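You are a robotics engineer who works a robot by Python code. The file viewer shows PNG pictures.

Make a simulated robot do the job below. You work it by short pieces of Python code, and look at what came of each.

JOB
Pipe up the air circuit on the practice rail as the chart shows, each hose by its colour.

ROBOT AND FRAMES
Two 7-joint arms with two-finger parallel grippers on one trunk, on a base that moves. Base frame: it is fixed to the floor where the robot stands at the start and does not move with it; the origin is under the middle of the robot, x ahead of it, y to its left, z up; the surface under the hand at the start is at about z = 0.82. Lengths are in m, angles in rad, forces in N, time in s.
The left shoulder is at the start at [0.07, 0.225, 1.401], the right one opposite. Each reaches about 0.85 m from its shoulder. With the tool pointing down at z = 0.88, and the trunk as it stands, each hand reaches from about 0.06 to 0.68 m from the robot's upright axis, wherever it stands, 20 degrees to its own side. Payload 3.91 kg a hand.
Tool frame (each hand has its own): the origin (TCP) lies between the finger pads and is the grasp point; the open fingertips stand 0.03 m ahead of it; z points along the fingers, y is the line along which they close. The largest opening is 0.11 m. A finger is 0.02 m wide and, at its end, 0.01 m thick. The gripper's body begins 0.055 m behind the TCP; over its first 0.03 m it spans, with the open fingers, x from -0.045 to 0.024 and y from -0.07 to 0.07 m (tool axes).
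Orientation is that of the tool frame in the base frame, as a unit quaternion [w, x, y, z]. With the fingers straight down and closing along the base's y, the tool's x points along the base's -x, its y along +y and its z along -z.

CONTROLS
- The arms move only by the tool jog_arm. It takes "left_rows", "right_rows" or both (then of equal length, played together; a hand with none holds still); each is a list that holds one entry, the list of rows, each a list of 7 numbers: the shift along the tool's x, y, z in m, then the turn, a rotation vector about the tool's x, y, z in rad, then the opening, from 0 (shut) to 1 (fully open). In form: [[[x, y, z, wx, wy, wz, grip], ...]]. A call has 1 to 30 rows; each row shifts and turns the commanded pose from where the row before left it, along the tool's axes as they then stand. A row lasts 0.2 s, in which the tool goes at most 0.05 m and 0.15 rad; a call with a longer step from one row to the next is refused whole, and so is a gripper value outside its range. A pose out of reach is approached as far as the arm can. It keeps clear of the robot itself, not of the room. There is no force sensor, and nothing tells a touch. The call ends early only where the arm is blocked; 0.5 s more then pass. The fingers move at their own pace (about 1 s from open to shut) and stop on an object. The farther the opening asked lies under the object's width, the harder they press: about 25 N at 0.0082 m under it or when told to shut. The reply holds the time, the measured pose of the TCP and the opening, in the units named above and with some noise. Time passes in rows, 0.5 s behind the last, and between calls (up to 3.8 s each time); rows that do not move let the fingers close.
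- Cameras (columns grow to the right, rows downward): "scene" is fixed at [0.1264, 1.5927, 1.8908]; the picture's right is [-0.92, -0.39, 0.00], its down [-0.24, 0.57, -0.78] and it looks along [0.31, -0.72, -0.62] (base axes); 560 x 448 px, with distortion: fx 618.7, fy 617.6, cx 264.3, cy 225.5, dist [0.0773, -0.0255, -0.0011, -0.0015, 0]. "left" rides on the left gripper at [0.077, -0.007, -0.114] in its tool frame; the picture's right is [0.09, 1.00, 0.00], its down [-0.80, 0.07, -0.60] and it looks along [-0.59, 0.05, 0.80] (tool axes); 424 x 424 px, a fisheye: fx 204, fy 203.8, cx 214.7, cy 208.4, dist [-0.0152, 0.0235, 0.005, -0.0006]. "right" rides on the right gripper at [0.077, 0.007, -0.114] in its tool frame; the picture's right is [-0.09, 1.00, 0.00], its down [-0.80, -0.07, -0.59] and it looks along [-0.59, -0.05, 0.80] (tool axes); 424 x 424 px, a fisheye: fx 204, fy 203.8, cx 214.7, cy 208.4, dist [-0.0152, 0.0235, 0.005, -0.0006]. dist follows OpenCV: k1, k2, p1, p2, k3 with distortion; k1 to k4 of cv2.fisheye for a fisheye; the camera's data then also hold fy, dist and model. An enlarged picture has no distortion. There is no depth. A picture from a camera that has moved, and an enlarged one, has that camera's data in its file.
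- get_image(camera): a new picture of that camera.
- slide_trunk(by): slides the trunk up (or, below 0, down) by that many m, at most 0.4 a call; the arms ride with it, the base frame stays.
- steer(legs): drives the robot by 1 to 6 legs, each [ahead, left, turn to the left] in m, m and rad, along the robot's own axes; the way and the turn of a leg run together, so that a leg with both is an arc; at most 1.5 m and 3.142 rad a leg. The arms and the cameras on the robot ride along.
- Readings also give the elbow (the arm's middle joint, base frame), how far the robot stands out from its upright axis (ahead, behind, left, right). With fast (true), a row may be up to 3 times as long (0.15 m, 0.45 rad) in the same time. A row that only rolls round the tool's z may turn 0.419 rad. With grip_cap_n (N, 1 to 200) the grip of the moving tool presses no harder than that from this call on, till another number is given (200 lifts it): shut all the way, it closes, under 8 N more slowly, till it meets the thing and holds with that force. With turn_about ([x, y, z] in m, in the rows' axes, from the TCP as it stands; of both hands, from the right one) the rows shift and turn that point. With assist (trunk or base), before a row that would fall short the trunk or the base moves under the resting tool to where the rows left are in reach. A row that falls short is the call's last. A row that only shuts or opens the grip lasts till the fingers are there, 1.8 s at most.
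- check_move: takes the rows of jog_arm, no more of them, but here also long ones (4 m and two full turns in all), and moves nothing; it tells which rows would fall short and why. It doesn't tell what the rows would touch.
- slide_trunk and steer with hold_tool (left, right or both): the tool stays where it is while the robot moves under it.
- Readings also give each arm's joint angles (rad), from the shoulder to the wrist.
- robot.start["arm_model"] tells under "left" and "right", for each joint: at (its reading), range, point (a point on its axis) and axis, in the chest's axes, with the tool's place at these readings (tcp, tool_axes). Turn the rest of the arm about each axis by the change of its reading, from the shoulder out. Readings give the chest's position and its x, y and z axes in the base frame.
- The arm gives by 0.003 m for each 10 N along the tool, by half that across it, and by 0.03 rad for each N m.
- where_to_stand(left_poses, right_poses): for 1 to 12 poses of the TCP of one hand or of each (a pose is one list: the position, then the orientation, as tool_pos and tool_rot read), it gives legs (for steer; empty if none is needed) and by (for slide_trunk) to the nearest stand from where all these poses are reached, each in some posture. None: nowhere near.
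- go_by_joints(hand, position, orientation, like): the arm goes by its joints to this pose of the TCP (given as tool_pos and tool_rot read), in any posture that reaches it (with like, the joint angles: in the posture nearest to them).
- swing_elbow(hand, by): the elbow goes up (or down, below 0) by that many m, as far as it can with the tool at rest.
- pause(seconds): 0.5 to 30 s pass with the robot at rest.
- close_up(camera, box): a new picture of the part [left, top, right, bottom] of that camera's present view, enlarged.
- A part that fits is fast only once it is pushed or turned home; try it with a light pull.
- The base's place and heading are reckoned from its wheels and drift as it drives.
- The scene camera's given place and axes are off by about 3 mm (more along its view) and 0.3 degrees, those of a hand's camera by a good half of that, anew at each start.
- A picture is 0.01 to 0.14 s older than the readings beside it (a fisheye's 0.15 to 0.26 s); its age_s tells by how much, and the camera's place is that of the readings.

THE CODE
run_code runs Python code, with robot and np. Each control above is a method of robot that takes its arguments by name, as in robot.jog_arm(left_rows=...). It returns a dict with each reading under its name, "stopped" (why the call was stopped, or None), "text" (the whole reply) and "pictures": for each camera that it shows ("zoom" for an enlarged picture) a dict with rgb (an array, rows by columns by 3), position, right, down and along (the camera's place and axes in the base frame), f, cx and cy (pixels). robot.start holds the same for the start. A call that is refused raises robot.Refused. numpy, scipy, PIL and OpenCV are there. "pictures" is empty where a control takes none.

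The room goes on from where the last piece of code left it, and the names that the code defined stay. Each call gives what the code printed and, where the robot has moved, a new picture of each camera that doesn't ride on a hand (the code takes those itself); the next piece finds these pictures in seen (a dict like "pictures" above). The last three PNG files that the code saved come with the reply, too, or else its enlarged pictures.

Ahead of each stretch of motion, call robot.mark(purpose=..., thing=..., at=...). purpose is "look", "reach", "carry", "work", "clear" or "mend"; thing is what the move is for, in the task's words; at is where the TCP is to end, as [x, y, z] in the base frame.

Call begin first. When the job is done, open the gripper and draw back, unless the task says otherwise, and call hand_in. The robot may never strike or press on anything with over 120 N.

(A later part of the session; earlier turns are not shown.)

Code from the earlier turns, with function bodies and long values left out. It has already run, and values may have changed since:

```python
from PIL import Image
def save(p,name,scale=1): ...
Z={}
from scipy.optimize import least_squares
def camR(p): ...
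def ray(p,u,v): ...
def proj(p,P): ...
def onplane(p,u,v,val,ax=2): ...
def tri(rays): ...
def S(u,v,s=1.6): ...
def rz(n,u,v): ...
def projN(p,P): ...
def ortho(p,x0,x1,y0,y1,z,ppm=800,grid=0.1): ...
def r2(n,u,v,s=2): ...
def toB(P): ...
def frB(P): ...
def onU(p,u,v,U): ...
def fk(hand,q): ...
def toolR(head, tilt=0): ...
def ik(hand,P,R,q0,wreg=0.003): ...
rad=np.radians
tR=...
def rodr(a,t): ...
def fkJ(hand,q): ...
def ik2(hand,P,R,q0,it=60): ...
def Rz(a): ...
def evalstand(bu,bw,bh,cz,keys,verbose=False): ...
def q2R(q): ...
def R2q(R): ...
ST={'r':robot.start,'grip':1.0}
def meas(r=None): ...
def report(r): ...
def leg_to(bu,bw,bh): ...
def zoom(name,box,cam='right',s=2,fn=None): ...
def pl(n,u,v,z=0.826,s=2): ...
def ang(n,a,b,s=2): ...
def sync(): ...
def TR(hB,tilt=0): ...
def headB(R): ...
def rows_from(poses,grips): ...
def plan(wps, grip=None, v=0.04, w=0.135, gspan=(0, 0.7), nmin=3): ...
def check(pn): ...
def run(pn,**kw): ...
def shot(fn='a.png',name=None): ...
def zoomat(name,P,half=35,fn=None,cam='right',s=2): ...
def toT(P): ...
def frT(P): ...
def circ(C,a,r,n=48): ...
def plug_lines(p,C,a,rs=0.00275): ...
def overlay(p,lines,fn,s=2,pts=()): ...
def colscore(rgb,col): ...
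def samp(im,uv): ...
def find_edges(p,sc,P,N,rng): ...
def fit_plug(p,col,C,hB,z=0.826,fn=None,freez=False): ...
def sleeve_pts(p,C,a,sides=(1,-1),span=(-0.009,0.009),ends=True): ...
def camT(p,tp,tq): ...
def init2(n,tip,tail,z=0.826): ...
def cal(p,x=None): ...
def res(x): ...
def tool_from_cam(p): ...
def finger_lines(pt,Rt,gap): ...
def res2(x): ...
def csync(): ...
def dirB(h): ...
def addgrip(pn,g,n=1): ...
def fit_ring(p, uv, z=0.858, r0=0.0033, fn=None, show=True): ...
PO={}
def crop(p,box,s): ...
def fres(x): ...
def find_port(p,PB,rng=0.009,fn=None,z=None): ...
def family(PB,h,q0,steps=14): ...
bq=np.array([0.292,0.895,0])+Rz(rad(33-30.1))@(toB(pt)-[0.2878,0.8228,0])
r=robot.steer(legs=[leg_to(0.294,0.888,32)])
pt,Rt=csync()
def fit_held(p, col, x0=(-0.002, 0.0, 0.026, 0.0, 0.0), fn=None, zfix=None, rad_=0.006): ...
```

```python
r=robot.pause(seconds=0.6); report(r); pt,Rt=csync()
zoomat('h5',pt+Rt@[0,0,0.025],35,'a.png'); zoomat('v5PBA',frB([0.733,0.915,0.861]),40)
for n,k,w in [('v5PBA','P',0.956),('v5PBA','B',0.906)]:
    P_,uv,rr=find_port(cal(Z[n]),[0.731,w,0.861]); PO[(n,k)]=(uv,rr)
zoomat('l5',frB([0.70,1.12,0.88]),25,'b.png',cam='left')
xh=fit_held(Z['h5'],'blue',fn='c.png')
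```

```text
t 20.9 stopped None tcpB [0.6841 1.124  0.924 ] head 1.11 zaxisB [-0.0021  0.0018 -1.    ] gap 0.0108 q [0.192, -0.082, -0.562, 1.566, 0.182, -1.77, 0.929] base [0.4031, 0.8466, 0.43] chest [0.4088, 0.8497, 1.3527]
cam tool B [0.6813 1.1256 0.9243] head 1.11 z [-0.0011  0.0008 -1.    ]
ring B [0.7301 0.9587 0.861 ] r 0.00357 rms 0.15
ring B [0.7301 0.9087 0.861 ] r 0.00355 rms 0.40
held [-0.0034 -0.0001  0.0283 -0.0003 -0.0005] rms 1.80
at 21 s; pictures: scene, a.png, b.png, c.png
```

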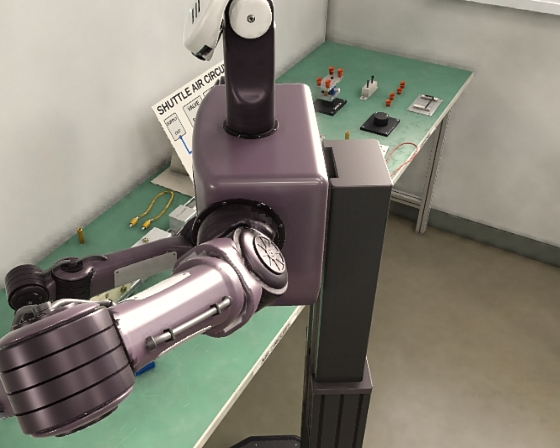

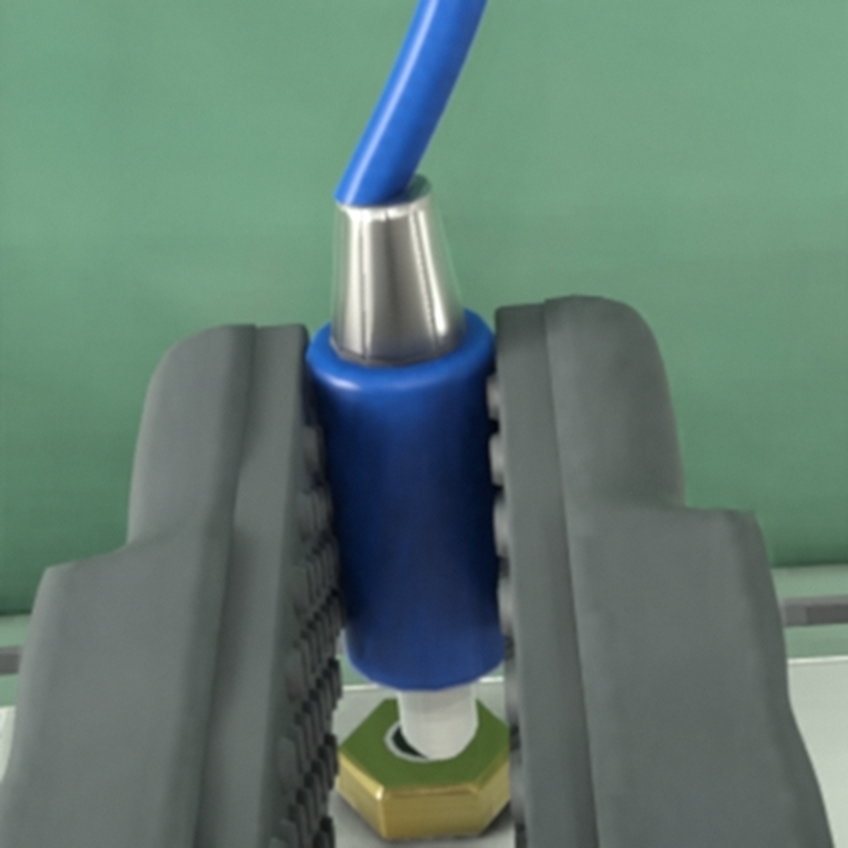

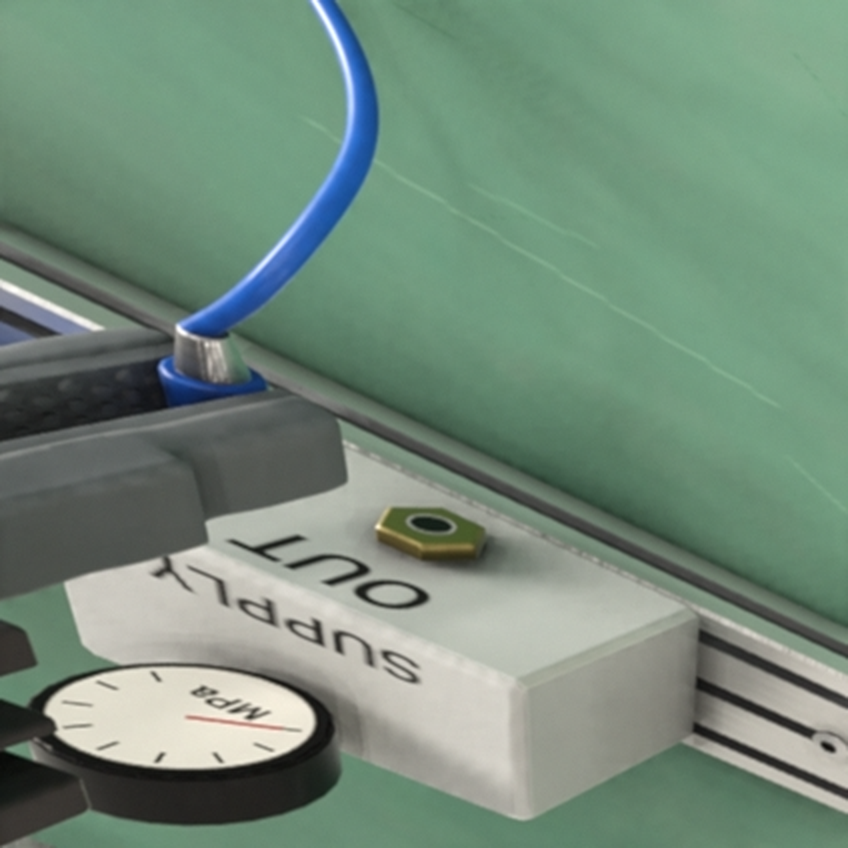

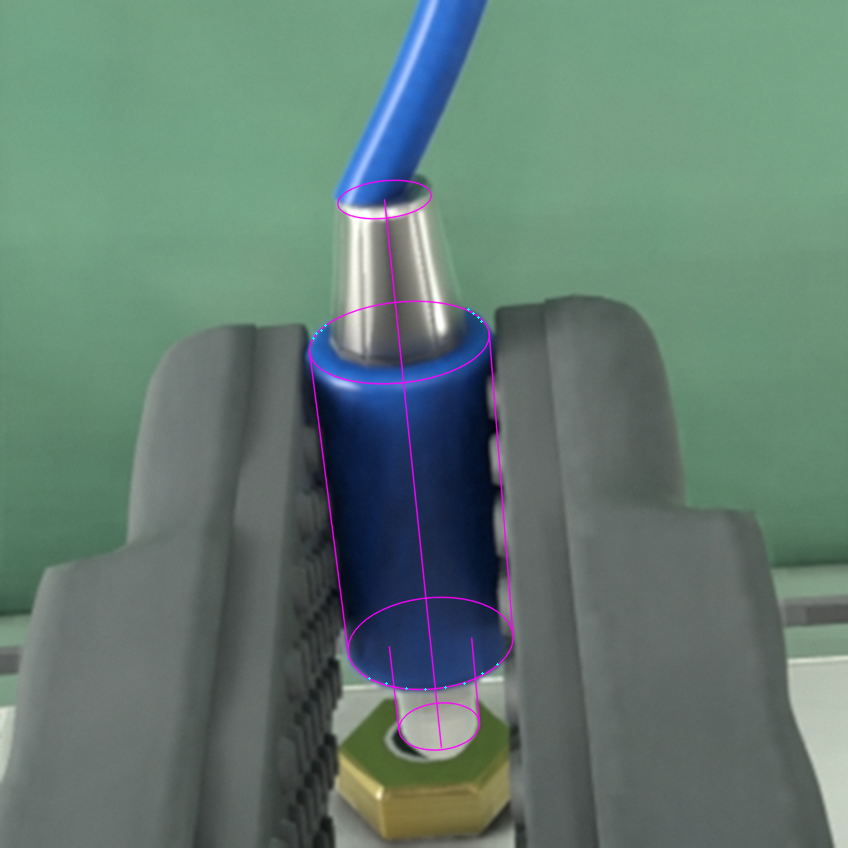

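```python
for i in range(4):
    r=robot.pause(seconds=0.7); ST['r']=r; p=shot(None); a,b=tool_from_cam(p); print(r['time_s'],toB(r['right_tool_pos']),toB(a),toB(b[:,2]),r['chest position'])
pt,Rt=csync()
zoomat('h5',pt+Rt@[0,0,0.025],35,'a.png'); zoomat('v5PBA',frB([0.733,0.915,0.861]),40)
for n,k,w in [('v5PBA','P',0.956),('v5PBA','B',0.906),('v5PBA','A',0.858)]:
    P_,uv,rr=find_port(cal(Z[n]),[0.731,w,0.861]); PO[(n,k)]=(uv,rr)
zoomat('l5',frB([0.695,1.12,0.88]),18,'b.png',cam='left')
```

```text
21.6 [0.6843 1.1245 0.9239] [0.6814 1.1259 0.9241] [-0.0012  0.0005 -1.    ] [0.4089, 0.8501, 1.3527]
22.3 [0.6843 1.1245 0.9237] [0.6814 1.126  0.924 ] [-0.0012  0.0002 -1.    ] [0.409, 0.8502, 1.3527]
23.0 [0.6843 1.1245 0.9238] [0.6814 1.126  0.924 ] [-0.0012  0.0001 -1.    ] [0.409, 0.8502, 1.3527]
23.7 [0.6843 1.1245 0.9237] [0.6814 1.126  0.924 ] [-0.0012  0.0002 -1.    ] [0.409, 0.8502, 1.3527]
cam tool B [0.6814 1.126  0.924 ] head 1.10 z [-0.0012  0.0002 -1.    ]
ring B [0.7281 0.9608 0.861 ] r 0.00539 rms 1.21
ring B [0.7303 0.9103 0.861 ] r 0.00355 rms 0.76
ring B [0.7284 0.8607 0.861 ] r 0.00571 rms 1.23
at 24 s; pictures: scene, a.png, b.png
```

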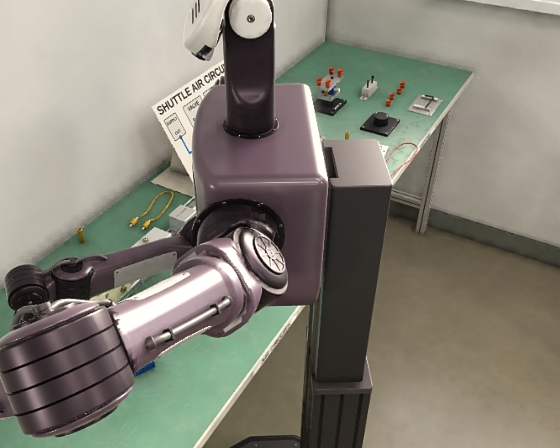

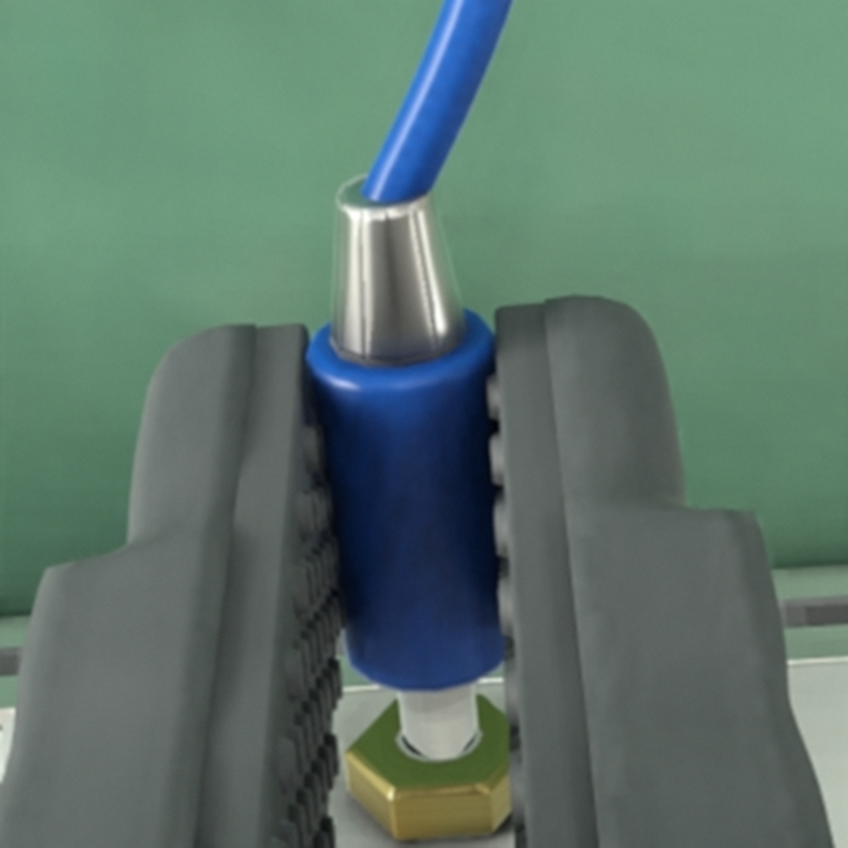

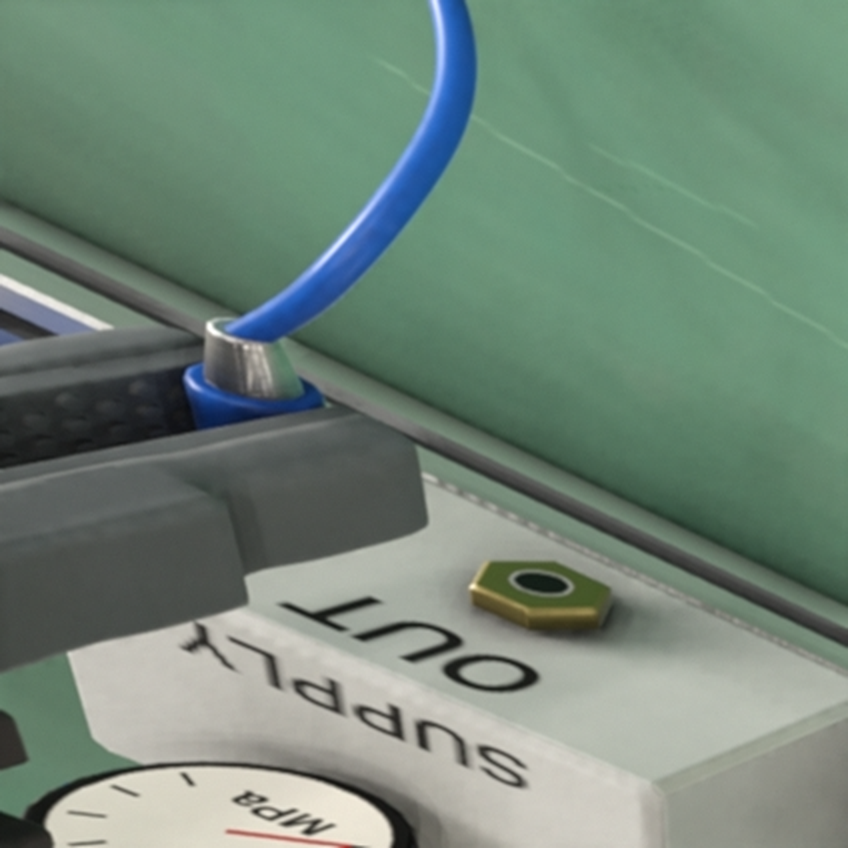

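```python
pR=cal(Z['h5']); pL=Z['l5']
A_,e1=tri([ray(pR,*S(400,343,2)),ray(pL,*S(252,386,2))]); B_,e2=tri([ray(pR,*S(438.5,740,2)),ray(pL,*S(541,583,2))])
print('rear',toB(A_),e1,'tool',Rt.T@(A_-pt)); print('port',toB(B_),e2); print('diff',toB(B_-A_))
# along the right camera's rays
o,d1=ray(pR,*S(400,343,2)); o,d2=ray(pR,*S(438.5,740,2))
for zt in (0.025,0.026,0.027):
    Ar=o+d1*((zt-(Rt.T@(o-pt))[2])/(Rt.T@d1)[2]); off=np.array(S(252,386,2))-proj(pL,Ar)
    Bq,e=tri([(o,d2),ray(pL,*(np.array(S(541,583,2))-off))]); print(zt,toB(Ar),off,toB(Bq),e,'diff',toB(Bq-Ar))
save(Z['v5PBA'],'a.png',2)
```

```text
rear [0.6729 1.1264 0.8978] [0.001093233491021651, 0.0010932334910216906] tool [0.0084 0.0005 0.0262]
port [0.7332 1.125  0.8581] [0.0006302295754041427, 0.0006302295754043428]
diff [ 0.0603 -0.0014 -0.0397]
0.025 [0.6713 1.1259 0.899 ] [8.511  7.9414] [0.7299 1.1246 0.8606] [0.0006692510837540522, 0.0006692510837542105] diff [ 0.0586 -0.0013 -0.0384]
0.026 [0.6718 1.1259 0.898 ] [4.416  7.4241] [0.7309 1.1245 0.8591] [0.0007157321746587979, 0.0007157321746589932] diff [ 0.0592 -0.0013 -0.0389]
0.027 [0.6722 1.1259 0.897 ] [0.3565 6.9112] [0.7319 1.1245 0.8577] [0.0007623234534732216, 0.0007623234534734256] diff [ 0.0597 -0.0014 -0.0393]
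at 24 s; pictures: a.png
```

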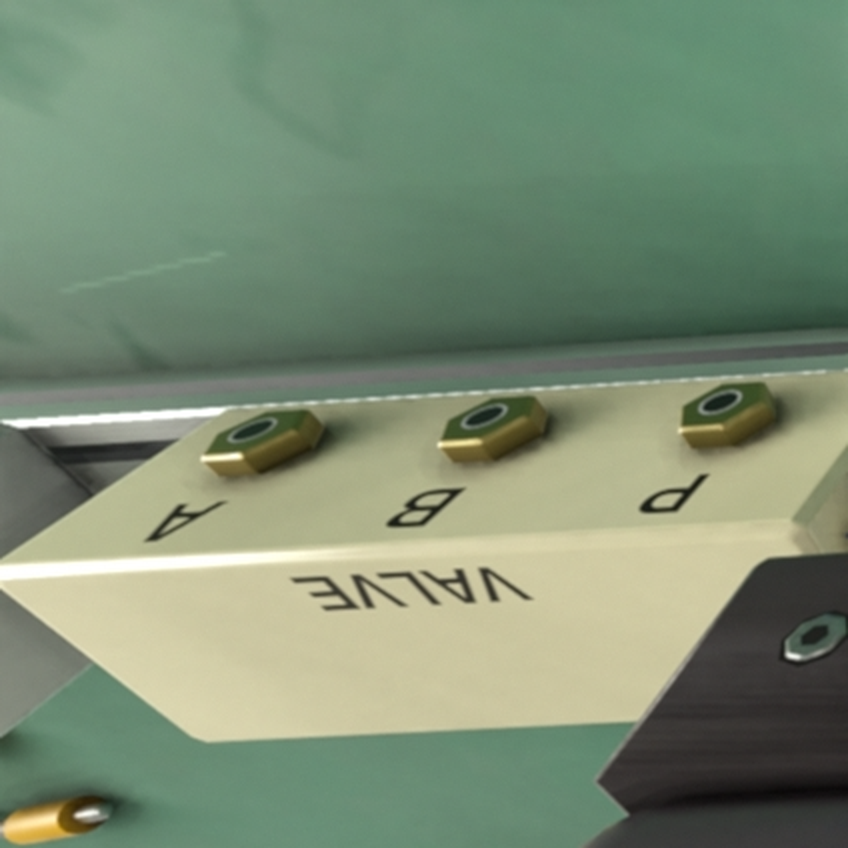

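```python
p=cal(Z['v5PBA']); PP=[]
for uv in [(720,403),(484,416),(253,431)]:
    uv2,rr=fit_ring(p,S(*uv,2),z=0.860,r0=0.0036); PP.append(toB(onplane(p,*uv2,0.860)))
Sp=toB(onplane(pR,*S(438.5,740,2),0.860)); print(Sp,Sp-PP[2],Sp-PP[0],'z from spacing',0.860+(toB(p['position'])[2]-0.86)*(1-0.2653/np.linalg.norm(Sp-PP[2])))
hr=np.degrees(np.arctan2(-(Sp-PP[2])[0],(Sp-PP[2])[1])); print('rail heading',hr)
pn=plan([([Sp[0]-0.0235-0.008,Sp[1],0.886],0)],v=0.015); check(pn)
import copy
pn2=plan([([Sp[0]-0.0235-0.008,Sp[1],0.886],0),([Sp[0]-0.010,Sp[1],0.886],0)],v=0.015); check(pn2)
```

```text
ring B [0.7309 0.9593 0.86  ] r 0.00359 rms 0.16
ring B [0.7288 0.91   0.86  ] r 0.00546 rms 1.26
ring B [0.7293 0.8588 0.86  ] r 0.00568 rms 1.25
[0.7311 1.1248 0.86  ] [0.0018 0.266  0.    ] [0.0002 0.1656 0.    ] z from spacing 0.8604683200351643
rail heading -0.38812578760621164
5 rows; max step 0.0117 0.005
every row is in reach
6 rows; max step 0.0144 0.007
every row is in reach
at 24 s; pictures: scene
```

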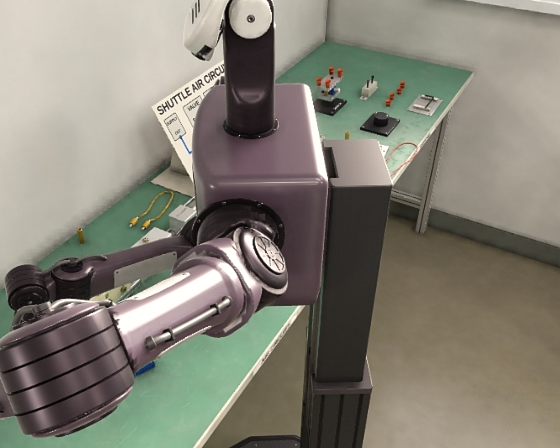

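```python
r=run(addgrip(pn,0.0,2)); r=robot.pause(seconds=0.6); ST['r']=r
cmdp,cmdR=ST['p'].copy(),ST['R'].copy()
pt,Rt=csync(); print('reading',toB(r['right_tool_pos']))
zoomat('h6',pt+Rt@[-0.012,0,0.025],35,'a.png'); zoomat('v6PBA',frB([0.733,0.93,0.861]),35,'c.png')
zoomat('l6',frB([0.71,1.12,0.86]),18,'b.png',cam='left')
```

```text
t 25.1 stopped None tcpB [0.7033 1.1234 0.8835] head 0.07 zaxisB [ 0.0057  0.0044 -1.    ] gap 0.0108 q [0.199, -0.094, -0.515, 1.44, 0.176, -1.653, 0.904] base [0.4031, 0.8466, 0.43] chest [0.4086, 0.8502, 1.3516]
err tool [-0.0037 -0.0014  0.0025] rot [-0.0044 -0.0057 -0.0012]
cam tool B [0.7016 1.1238 0.8838] head 0.04 z [ 0.0053  0.0009 -1.    ]
reading [0.7031 1.1234 0.8837]
at 26 s; pictures: scene, a.png, c.png, b.png
```

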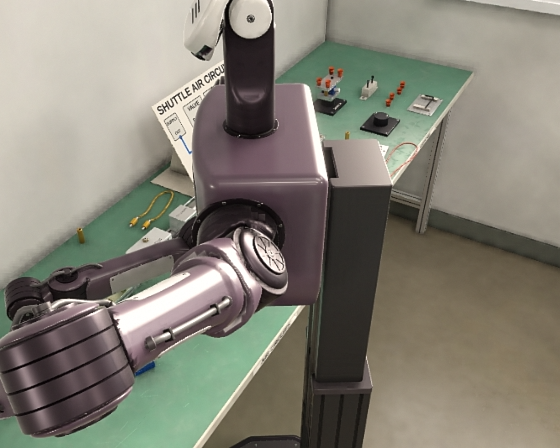

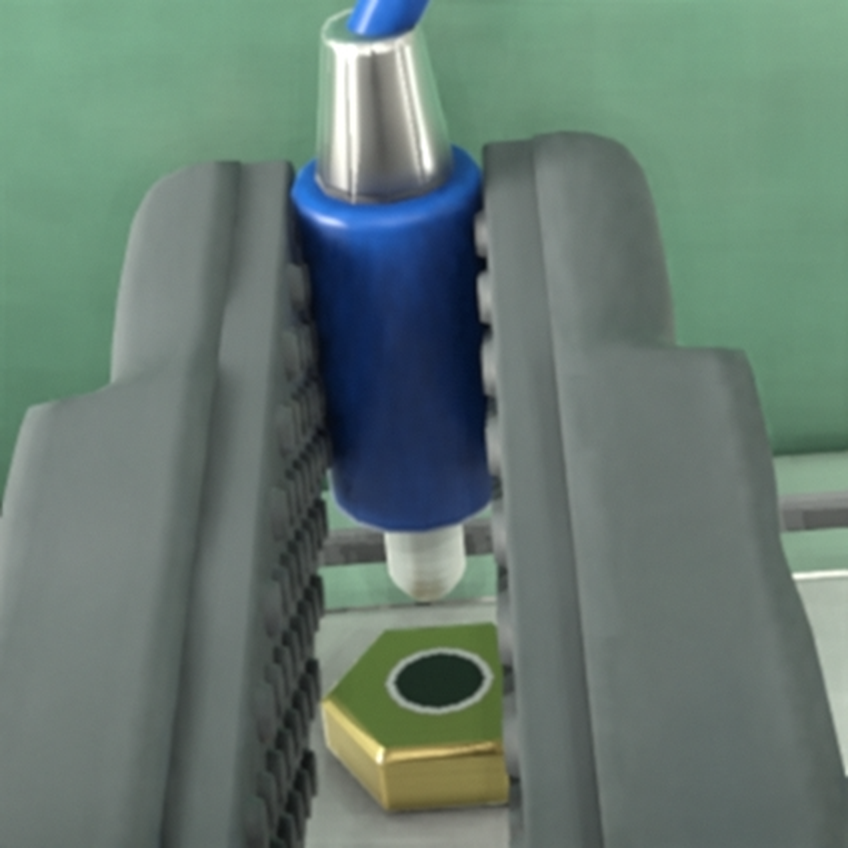

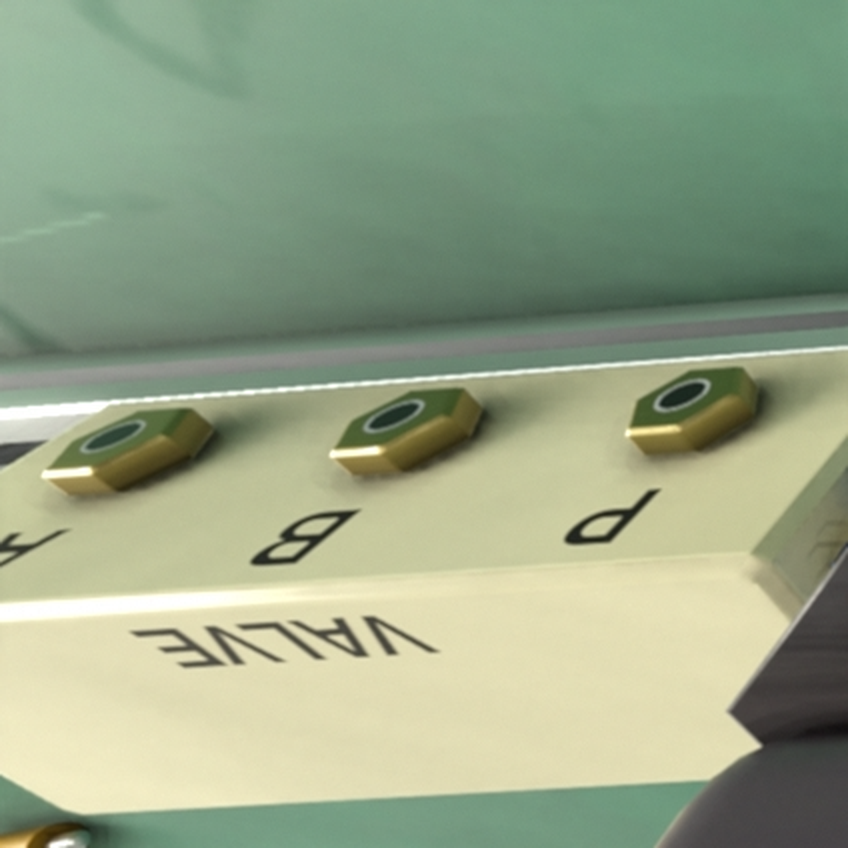

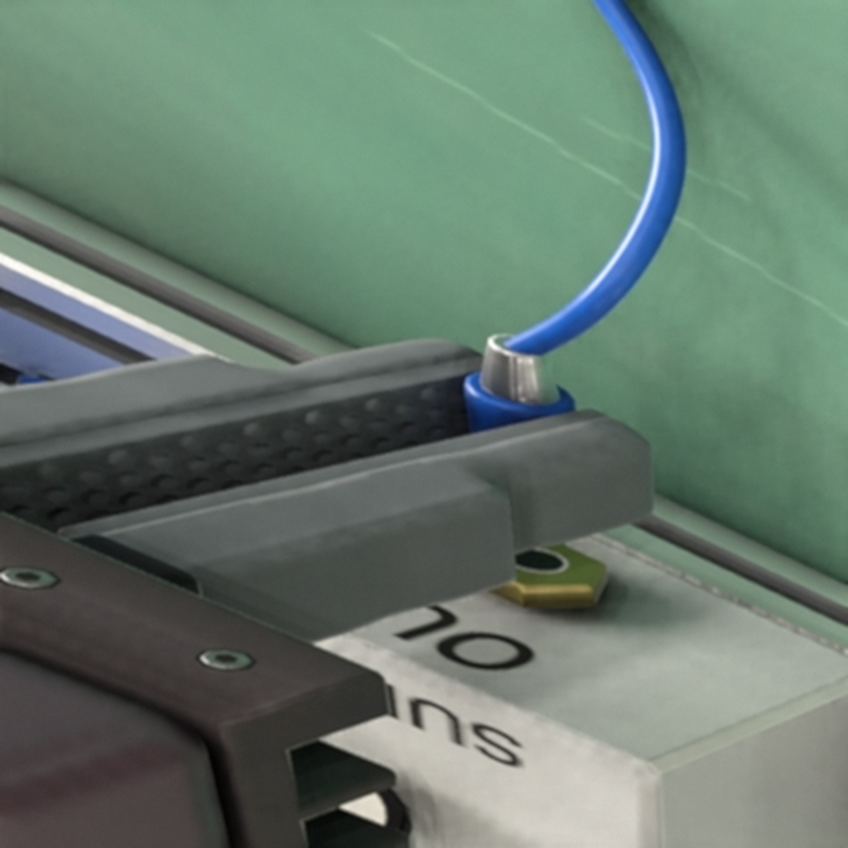

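```python
pR=cal(Z['h6']); pL=Z['l6']
uvS,rr=fit_ring(pR,S(439,681,2),z=0.860,r0=0.0036,fn='a.png'); Sp=toB(onplane(pR,*uvS,0.860))
p=cal(Z['v6PBA']); uvP,_=fit_ring(p,S(682,395,2),z=0.860,r0=0.0036); Pp=toB(onplane(p,*uvP,0.860))
cz_=toB(pR['position'])[2]
print('z spacing',0.860+(cz_-0.86)*(1-0.1652/np.linalg.norm(Sp-Pp)),'z ring',0.860+(cz_-0.86)*(1-0.00359/rr))
o,d1=ray(pR,*S(386,180,2)); o,d2=ray(pR,*uvS)
Ar=o+d1*((0.026-(Rt.T@(o-pt))[2])/(Rt.T@d1)[2]); off=np.array(S(518.5,392,2))-proj(pL,Ar)
Bq,e=tri([(o,d2),ray(pL,*(np.array(S(537,559,2))-off))]); print('rear tool',Rt.T@(Ar-pt),toB(Ar),off,toB(Bq),e,'diff',toB(Bq-Ar))
tip=pt+Rt@np.array([-0.0235,0,0.026]); print('tip',toB(tip))
overlay(pR,plug_lines(pR,pt+Rt@np.array([-0.002,0,0.026]),-Rt[:,0],rs=0.00275),'b.png')
```

```text
ring B [0.7316 1.1239 0.86  ] r 0.00356 rms 0.17
ring B [0.732  0.9597 0.86  ] r 0.00355 rms 0.15
z spacing 0.8591487829853619 z ring 0.8586877728541156
rear tool [ 0.0096 -0.      0.026 ] [0.6921 1.1237 0.8577] [1.6562 4.0622] [0.7333 1.1237 0.8573] [0.0003752807780705811, 0.00037528077807067015] diff [ 0.0412 -0.     -0.0005]
tip [0.7253 1.1238 0.8579]
at 26 s; pictures: a.png, b.png
```

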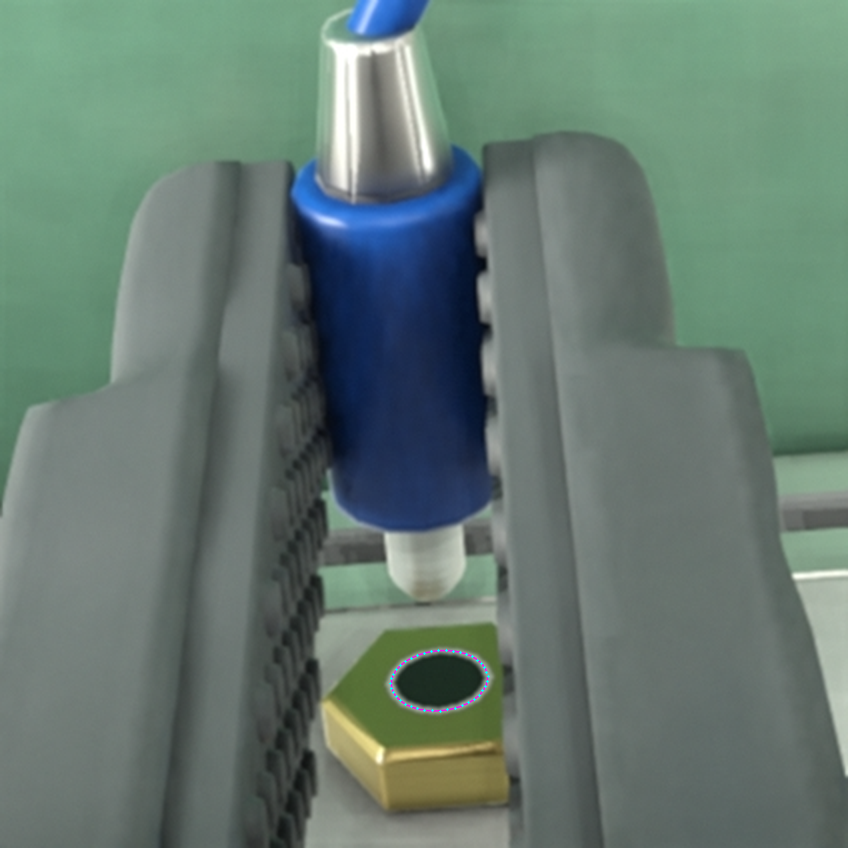

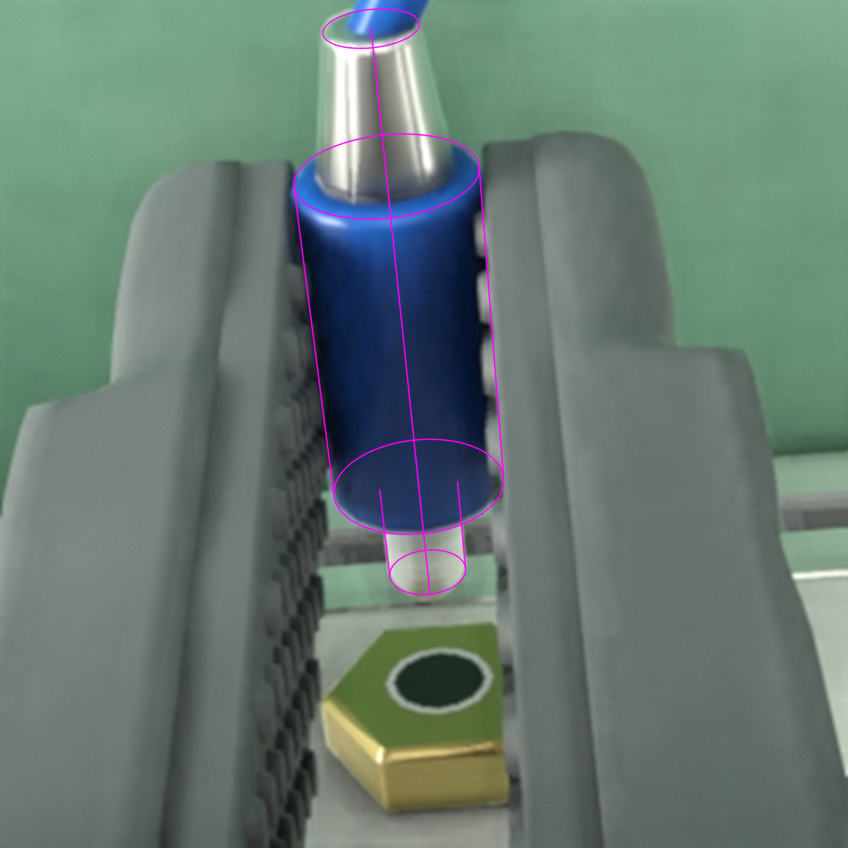

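```python
def rel(dB,n,hold=1,grip=None,**kw):
    # straight move by dB (bench axes) in n rows, no turn
    g=ST['grip'] if grip is None else grip
    d=ST['R'].T@frB(dB)/n; rows=[[*map(float,d),0,0,0,g] for i in range(n)]+[[0,0,0,0,0,0,g]]*hold
    r=robot.jog_arm(right_rows=[rows],**kw); ST['p']=ST['p']+frB(dB); ST['grip']=g; report(r); return r
def look_port(name,PB,fn='a.png'):
    p=shot(None); a,b=tool_from_cam(p); z=zoomat(name,a+b@[-0.012,0,0.025],35,fn)
    print('cam tool',toB(a),'z',toB(b[:,2]),'head %.2f'%headB(b),' cmd',toB(ST['p'])); return z
robot.mark(purpose='work',thing='blue hose, first plug, into SUPPLY OUT',at=[float(v) for v in frB([0.7185,1.1238,0.884])])
r=rel([0.011,0,0.0005],4,2)
look_port('h7',None); zoomat('l7',frB([0.71,1.12,0.86]),18,'b.png',cam='left')
```

```text
t 27.0 stopped None tcpB [0.7139 1.1248 0.8842] head -0.04 zaxisB [ 0.  0. -1.] gap 0.0108 q [0.222, -0.103, -0.487, 1.41, 0.169, -1.653, 0.887] base [0.403, 0.8466, 0.43] chest [0.408, 0.8502, 1.352]
cam tool [0.7101 1.1244 0.8852] z [ 0.0006 -0.0023 -1.    ] head 0.06  cmd [0.7126 1.1238 0.8843]
at 27 s; pictures: scene, a.png, b.png
```

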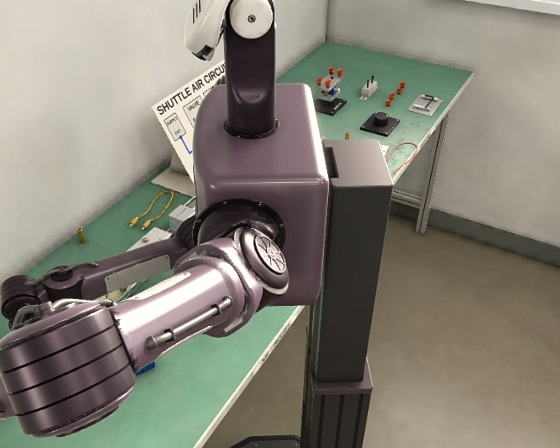

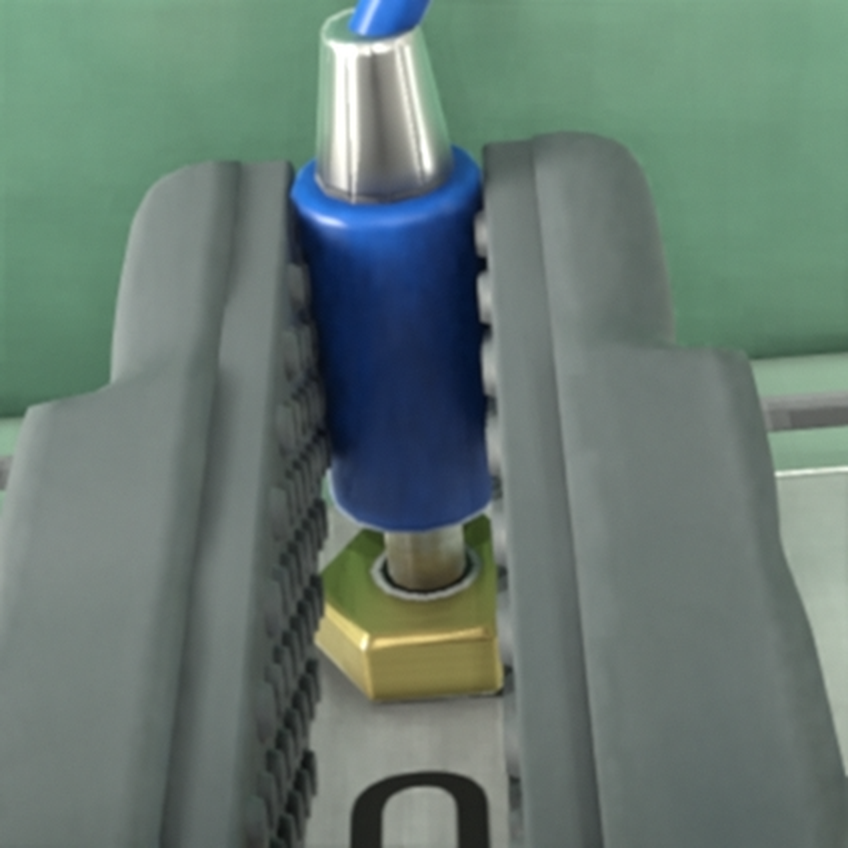

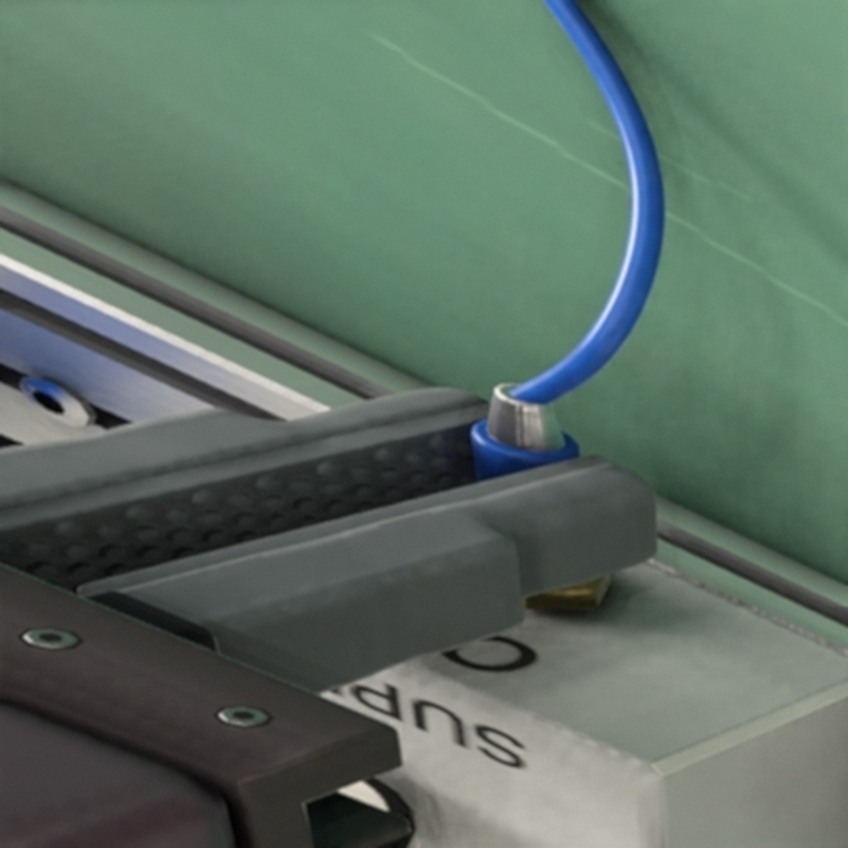

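```python
def toolpt(n,uv,z):
    p=Z[n]; a,b=tool_from_cam(p); o,d=ray(cal(p),*S(*uv,2)); o=b.T@(o-a); d=b.T@d; return o+d*(z-o[2])/d[2]
print('port in tool',toolpt('h6',(439,681),0.026),toolpt('h7',(424,571),0.026))
for zz in (0.017,0.018,0.019): print('hex edge',zz,toolpt('h6',(384,749),zz),toolpt('h7',(370,638),zz))
r=rel([0.0102,0,0],4,2)
look_port('h8',None); zoomat('l8',frB([0.71,1.12,0.86]),18,'b.png',cam='left')
```

```text
port in tool [-0.0316  0.      0.026 ] [-0.0214 -0.0002  0.026 ]
hex edge 0.017 [-0.0303 -0.0039  0.017 ] [-0.0204 -0.0039  0.017 ]
hex edge 0.018 [-0.0312 -0.004   0.018 ] [-0.0211 -0.004   0.018 ]
hex edge 0.019 [-0.032  -0.0041  0.019 ] [-0.0219 -0.0041  0.019 ]
t 28.3 stopped None tcpB [0.7198 1.1245 0.8853] head 0.18 zaxisB [-0.0079 -0.0025 -1.    ] gap 0.0108 q [0.237, -0.112, -0.464, 1.388, 0.161, -1.655, 0.871] base [0.403, 0.8466, 0.43] chest [0.4087, 0.8491, 1.3524]
cam tool [0.7185 1.1234 0.8848] z [-0.0084 -0.0052 -1.    ] head 0.23  cmd [0.7228 1.1238 0.8843]
at 28 s; pictures: scene, a.png, b.png
```

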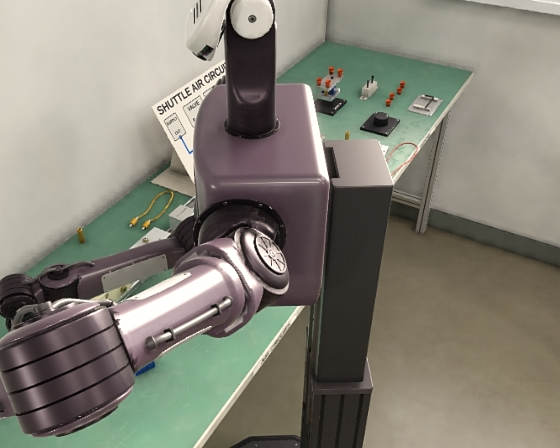

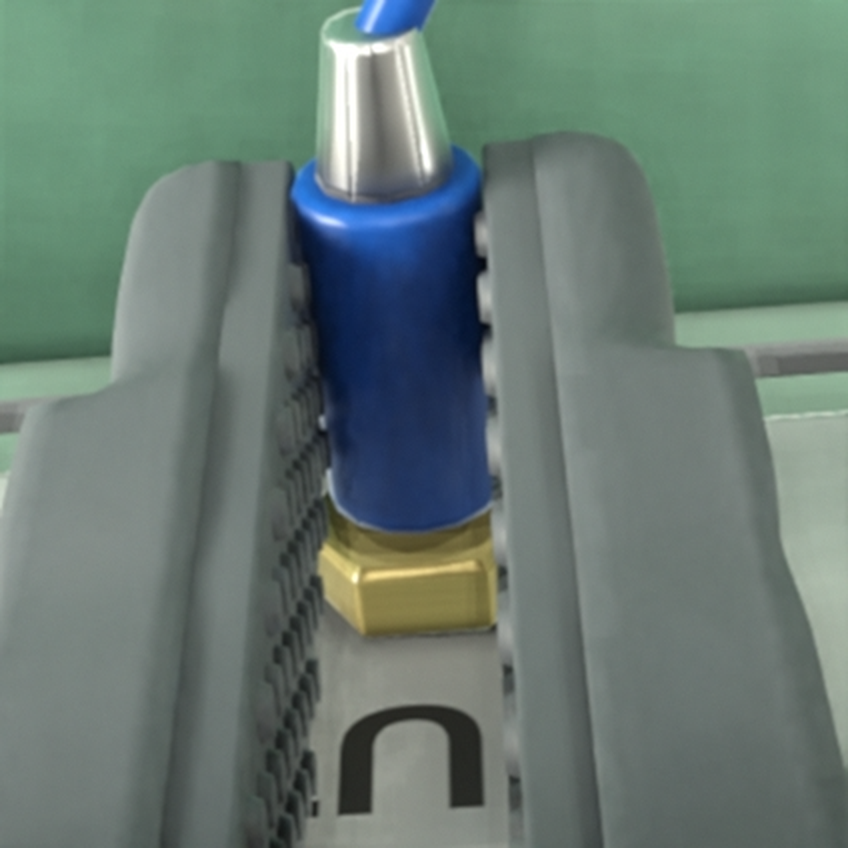

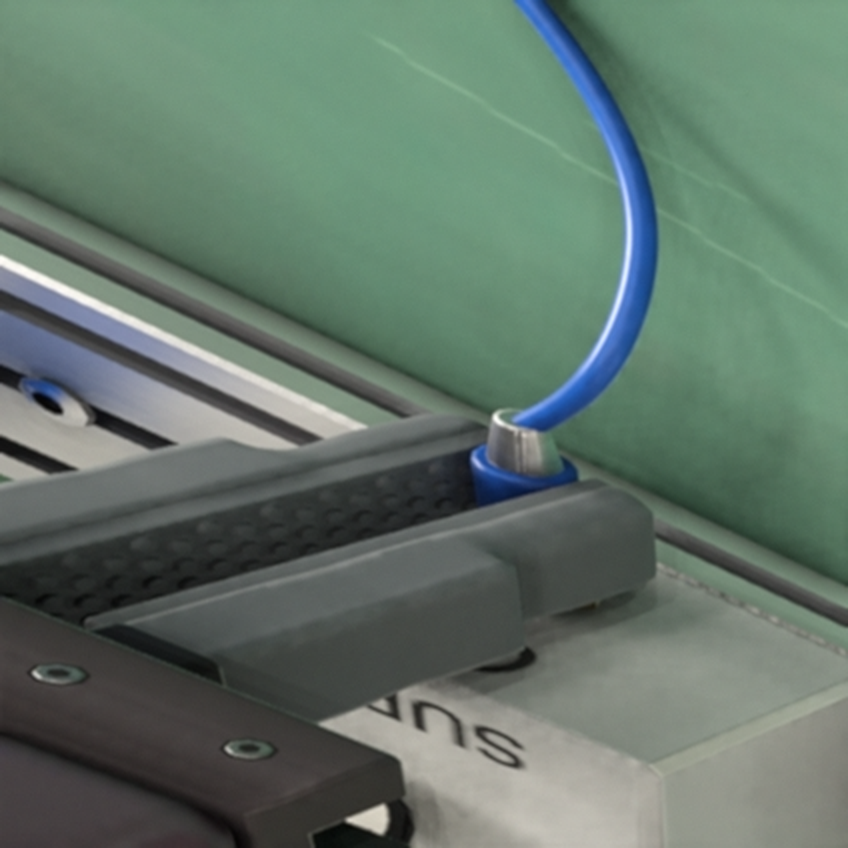

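```python
print('hex edge',toolpt('h8',(361,570),0.018))
r=rel([0.0025,0,0],2,2)
look_port('h9',None); zoomat('l9',frB([0.71,1.12,0.86]),18,'b.png',cam='left')
```

```text
hex edge [-0.0153 -0.0041  0.018 ]
t 29.2 stopped None tcpB [0.7195 1.1246 0.8844] head 0.18 zaxisB [-0.0079 -0.0025 -1.    ] gap 0.0108 q [0.239, -0.113, -0.459, 1.384, 0.159, -1.655, 0.867] base [0.4031, 0.8466, 0.43] chest [0.4073, 0.8494, 1.3518]
cam tool [0.7192 1.1243 0.8836] z [-0.0086 -0.005  -1.    ] head 0.20  cmd [0.7253 1.1238 0.8843]
at 29 s; pictures: scene, a.png, b.png
```

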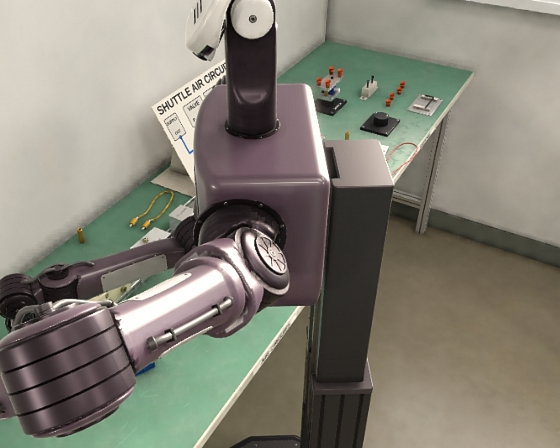

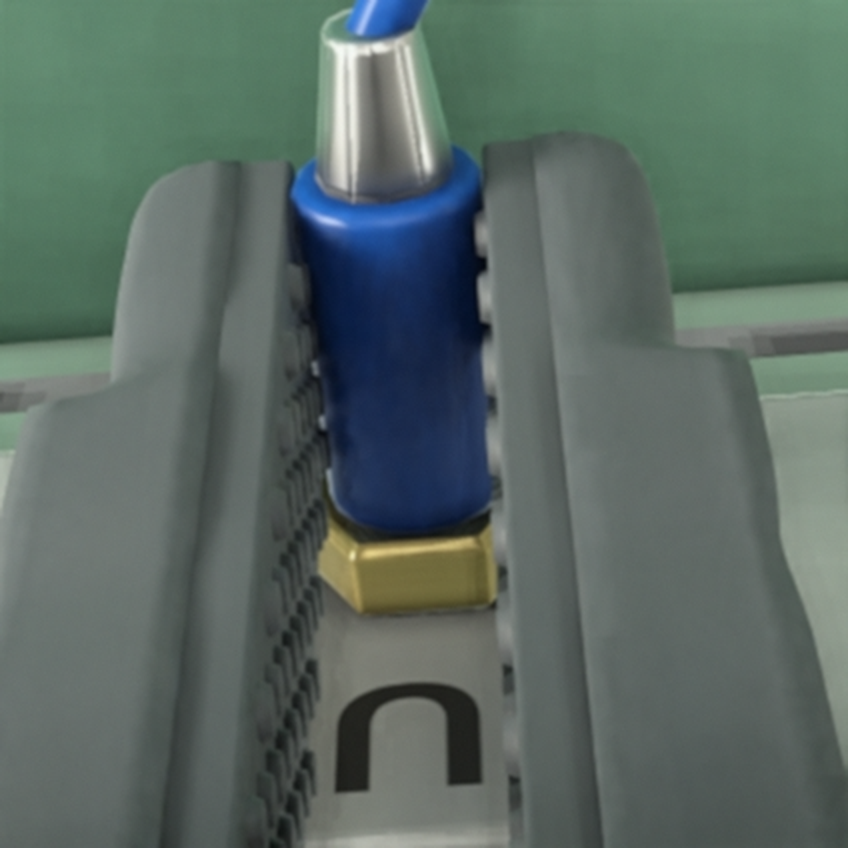

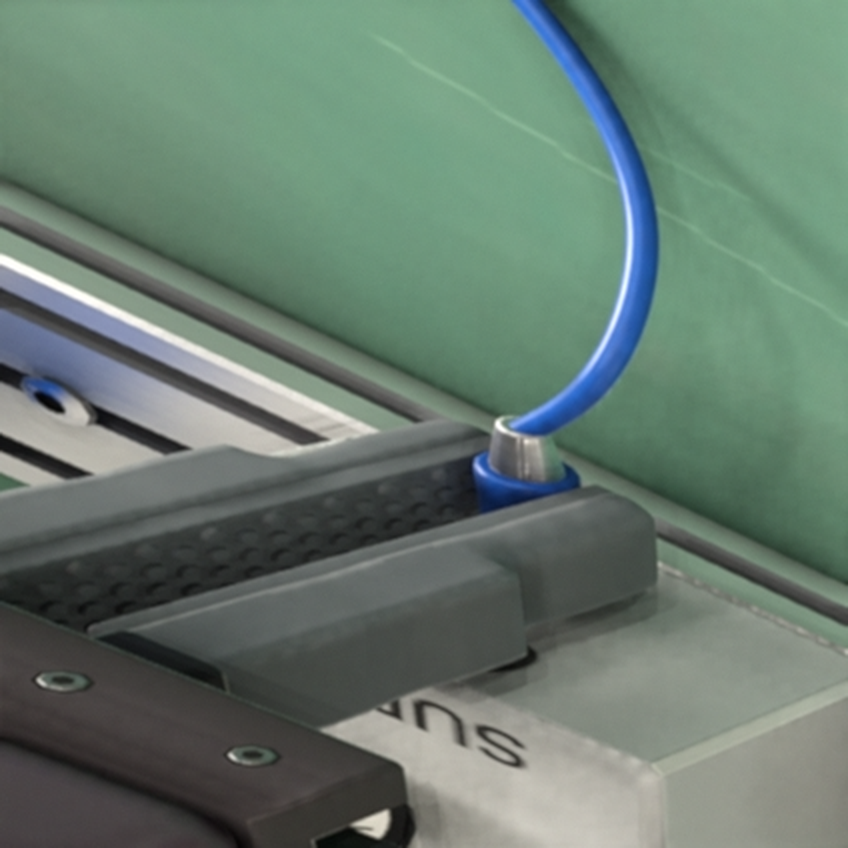

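```python
print('hex edge',toolpt('h9',(359,548),0.018))
r=rel([0.0015,0,0],1,2)
look_port('h10',None)
def strip(ns,box=(140,230,270,330),fn='a.png',s=4):
    ims=[crop(Z[n],box,s) for n in ns]; im=Image.new('RGB',(sum(i.width for i in ims),ims[0].height))
    for k,i in enumerate(ims): im.paste(i,(k*i.width,0))
    im.save(fn)
strip(['h8','h9','h10'])
```

```text
hex edge [-0.0135 -0.004   0.018 ]
t 29.9 stopped None tcpB [0.7196 1.1247 0.8844] head 0.18 zaxisB [-0.0117 -0.0048 -0.9999] gap 0.0108 q [0.243, -0.117, -0.452, 1.377, 0.157, -1.655, 0.864] base [0.403, 0.8466, 0.43] chest [0.4066, 0.8506, 1.3522]
cam tool [0.719  1.1239 0.8848] z [-0.0117 -0.0064 -0.9999] head 0.38  cmd [0.7268 1.1238 0.8843]
at 30 s; pictures: scene, a.png
```

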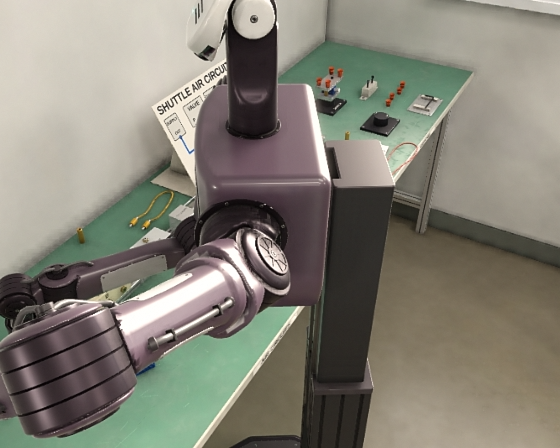

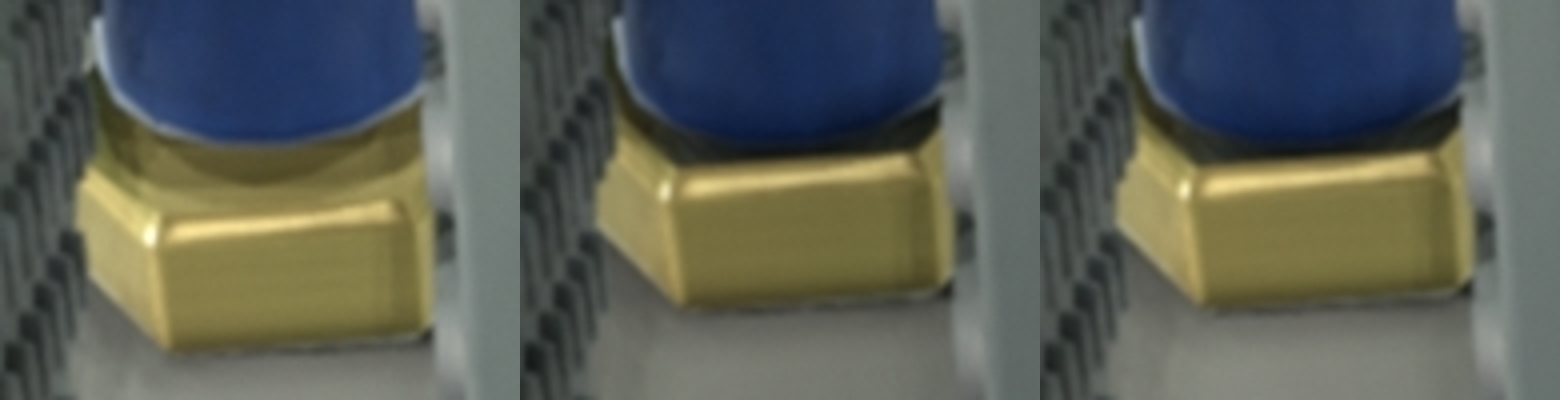

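```python
r=rel([-0.0093,0,0],3,2)
look_port('h11',None); strip(['h10','h11'],fn='b.png')
```

```text
t 31.0 stopped None tcpB [0.7192 1.1246 0.8841] head -0.05 zaxisB [ 0.0059  0.0024 -1.    ] gap 0.0108 q [0.227, -0.101, -0.48, 1.408, 0.168, -1.648, 0.88] base [0.4034, 0.8466, 0.43] chest [0.411, 0.8498, 1.3519]
cam tool [0.7182 1.1236 0.8847] z [ 0.0058  0.001  -1.    ] head -0.06  cmd [0.7175 1.1238 0.8843]
at 31 s; pictures: scene, a.png, b.png
```

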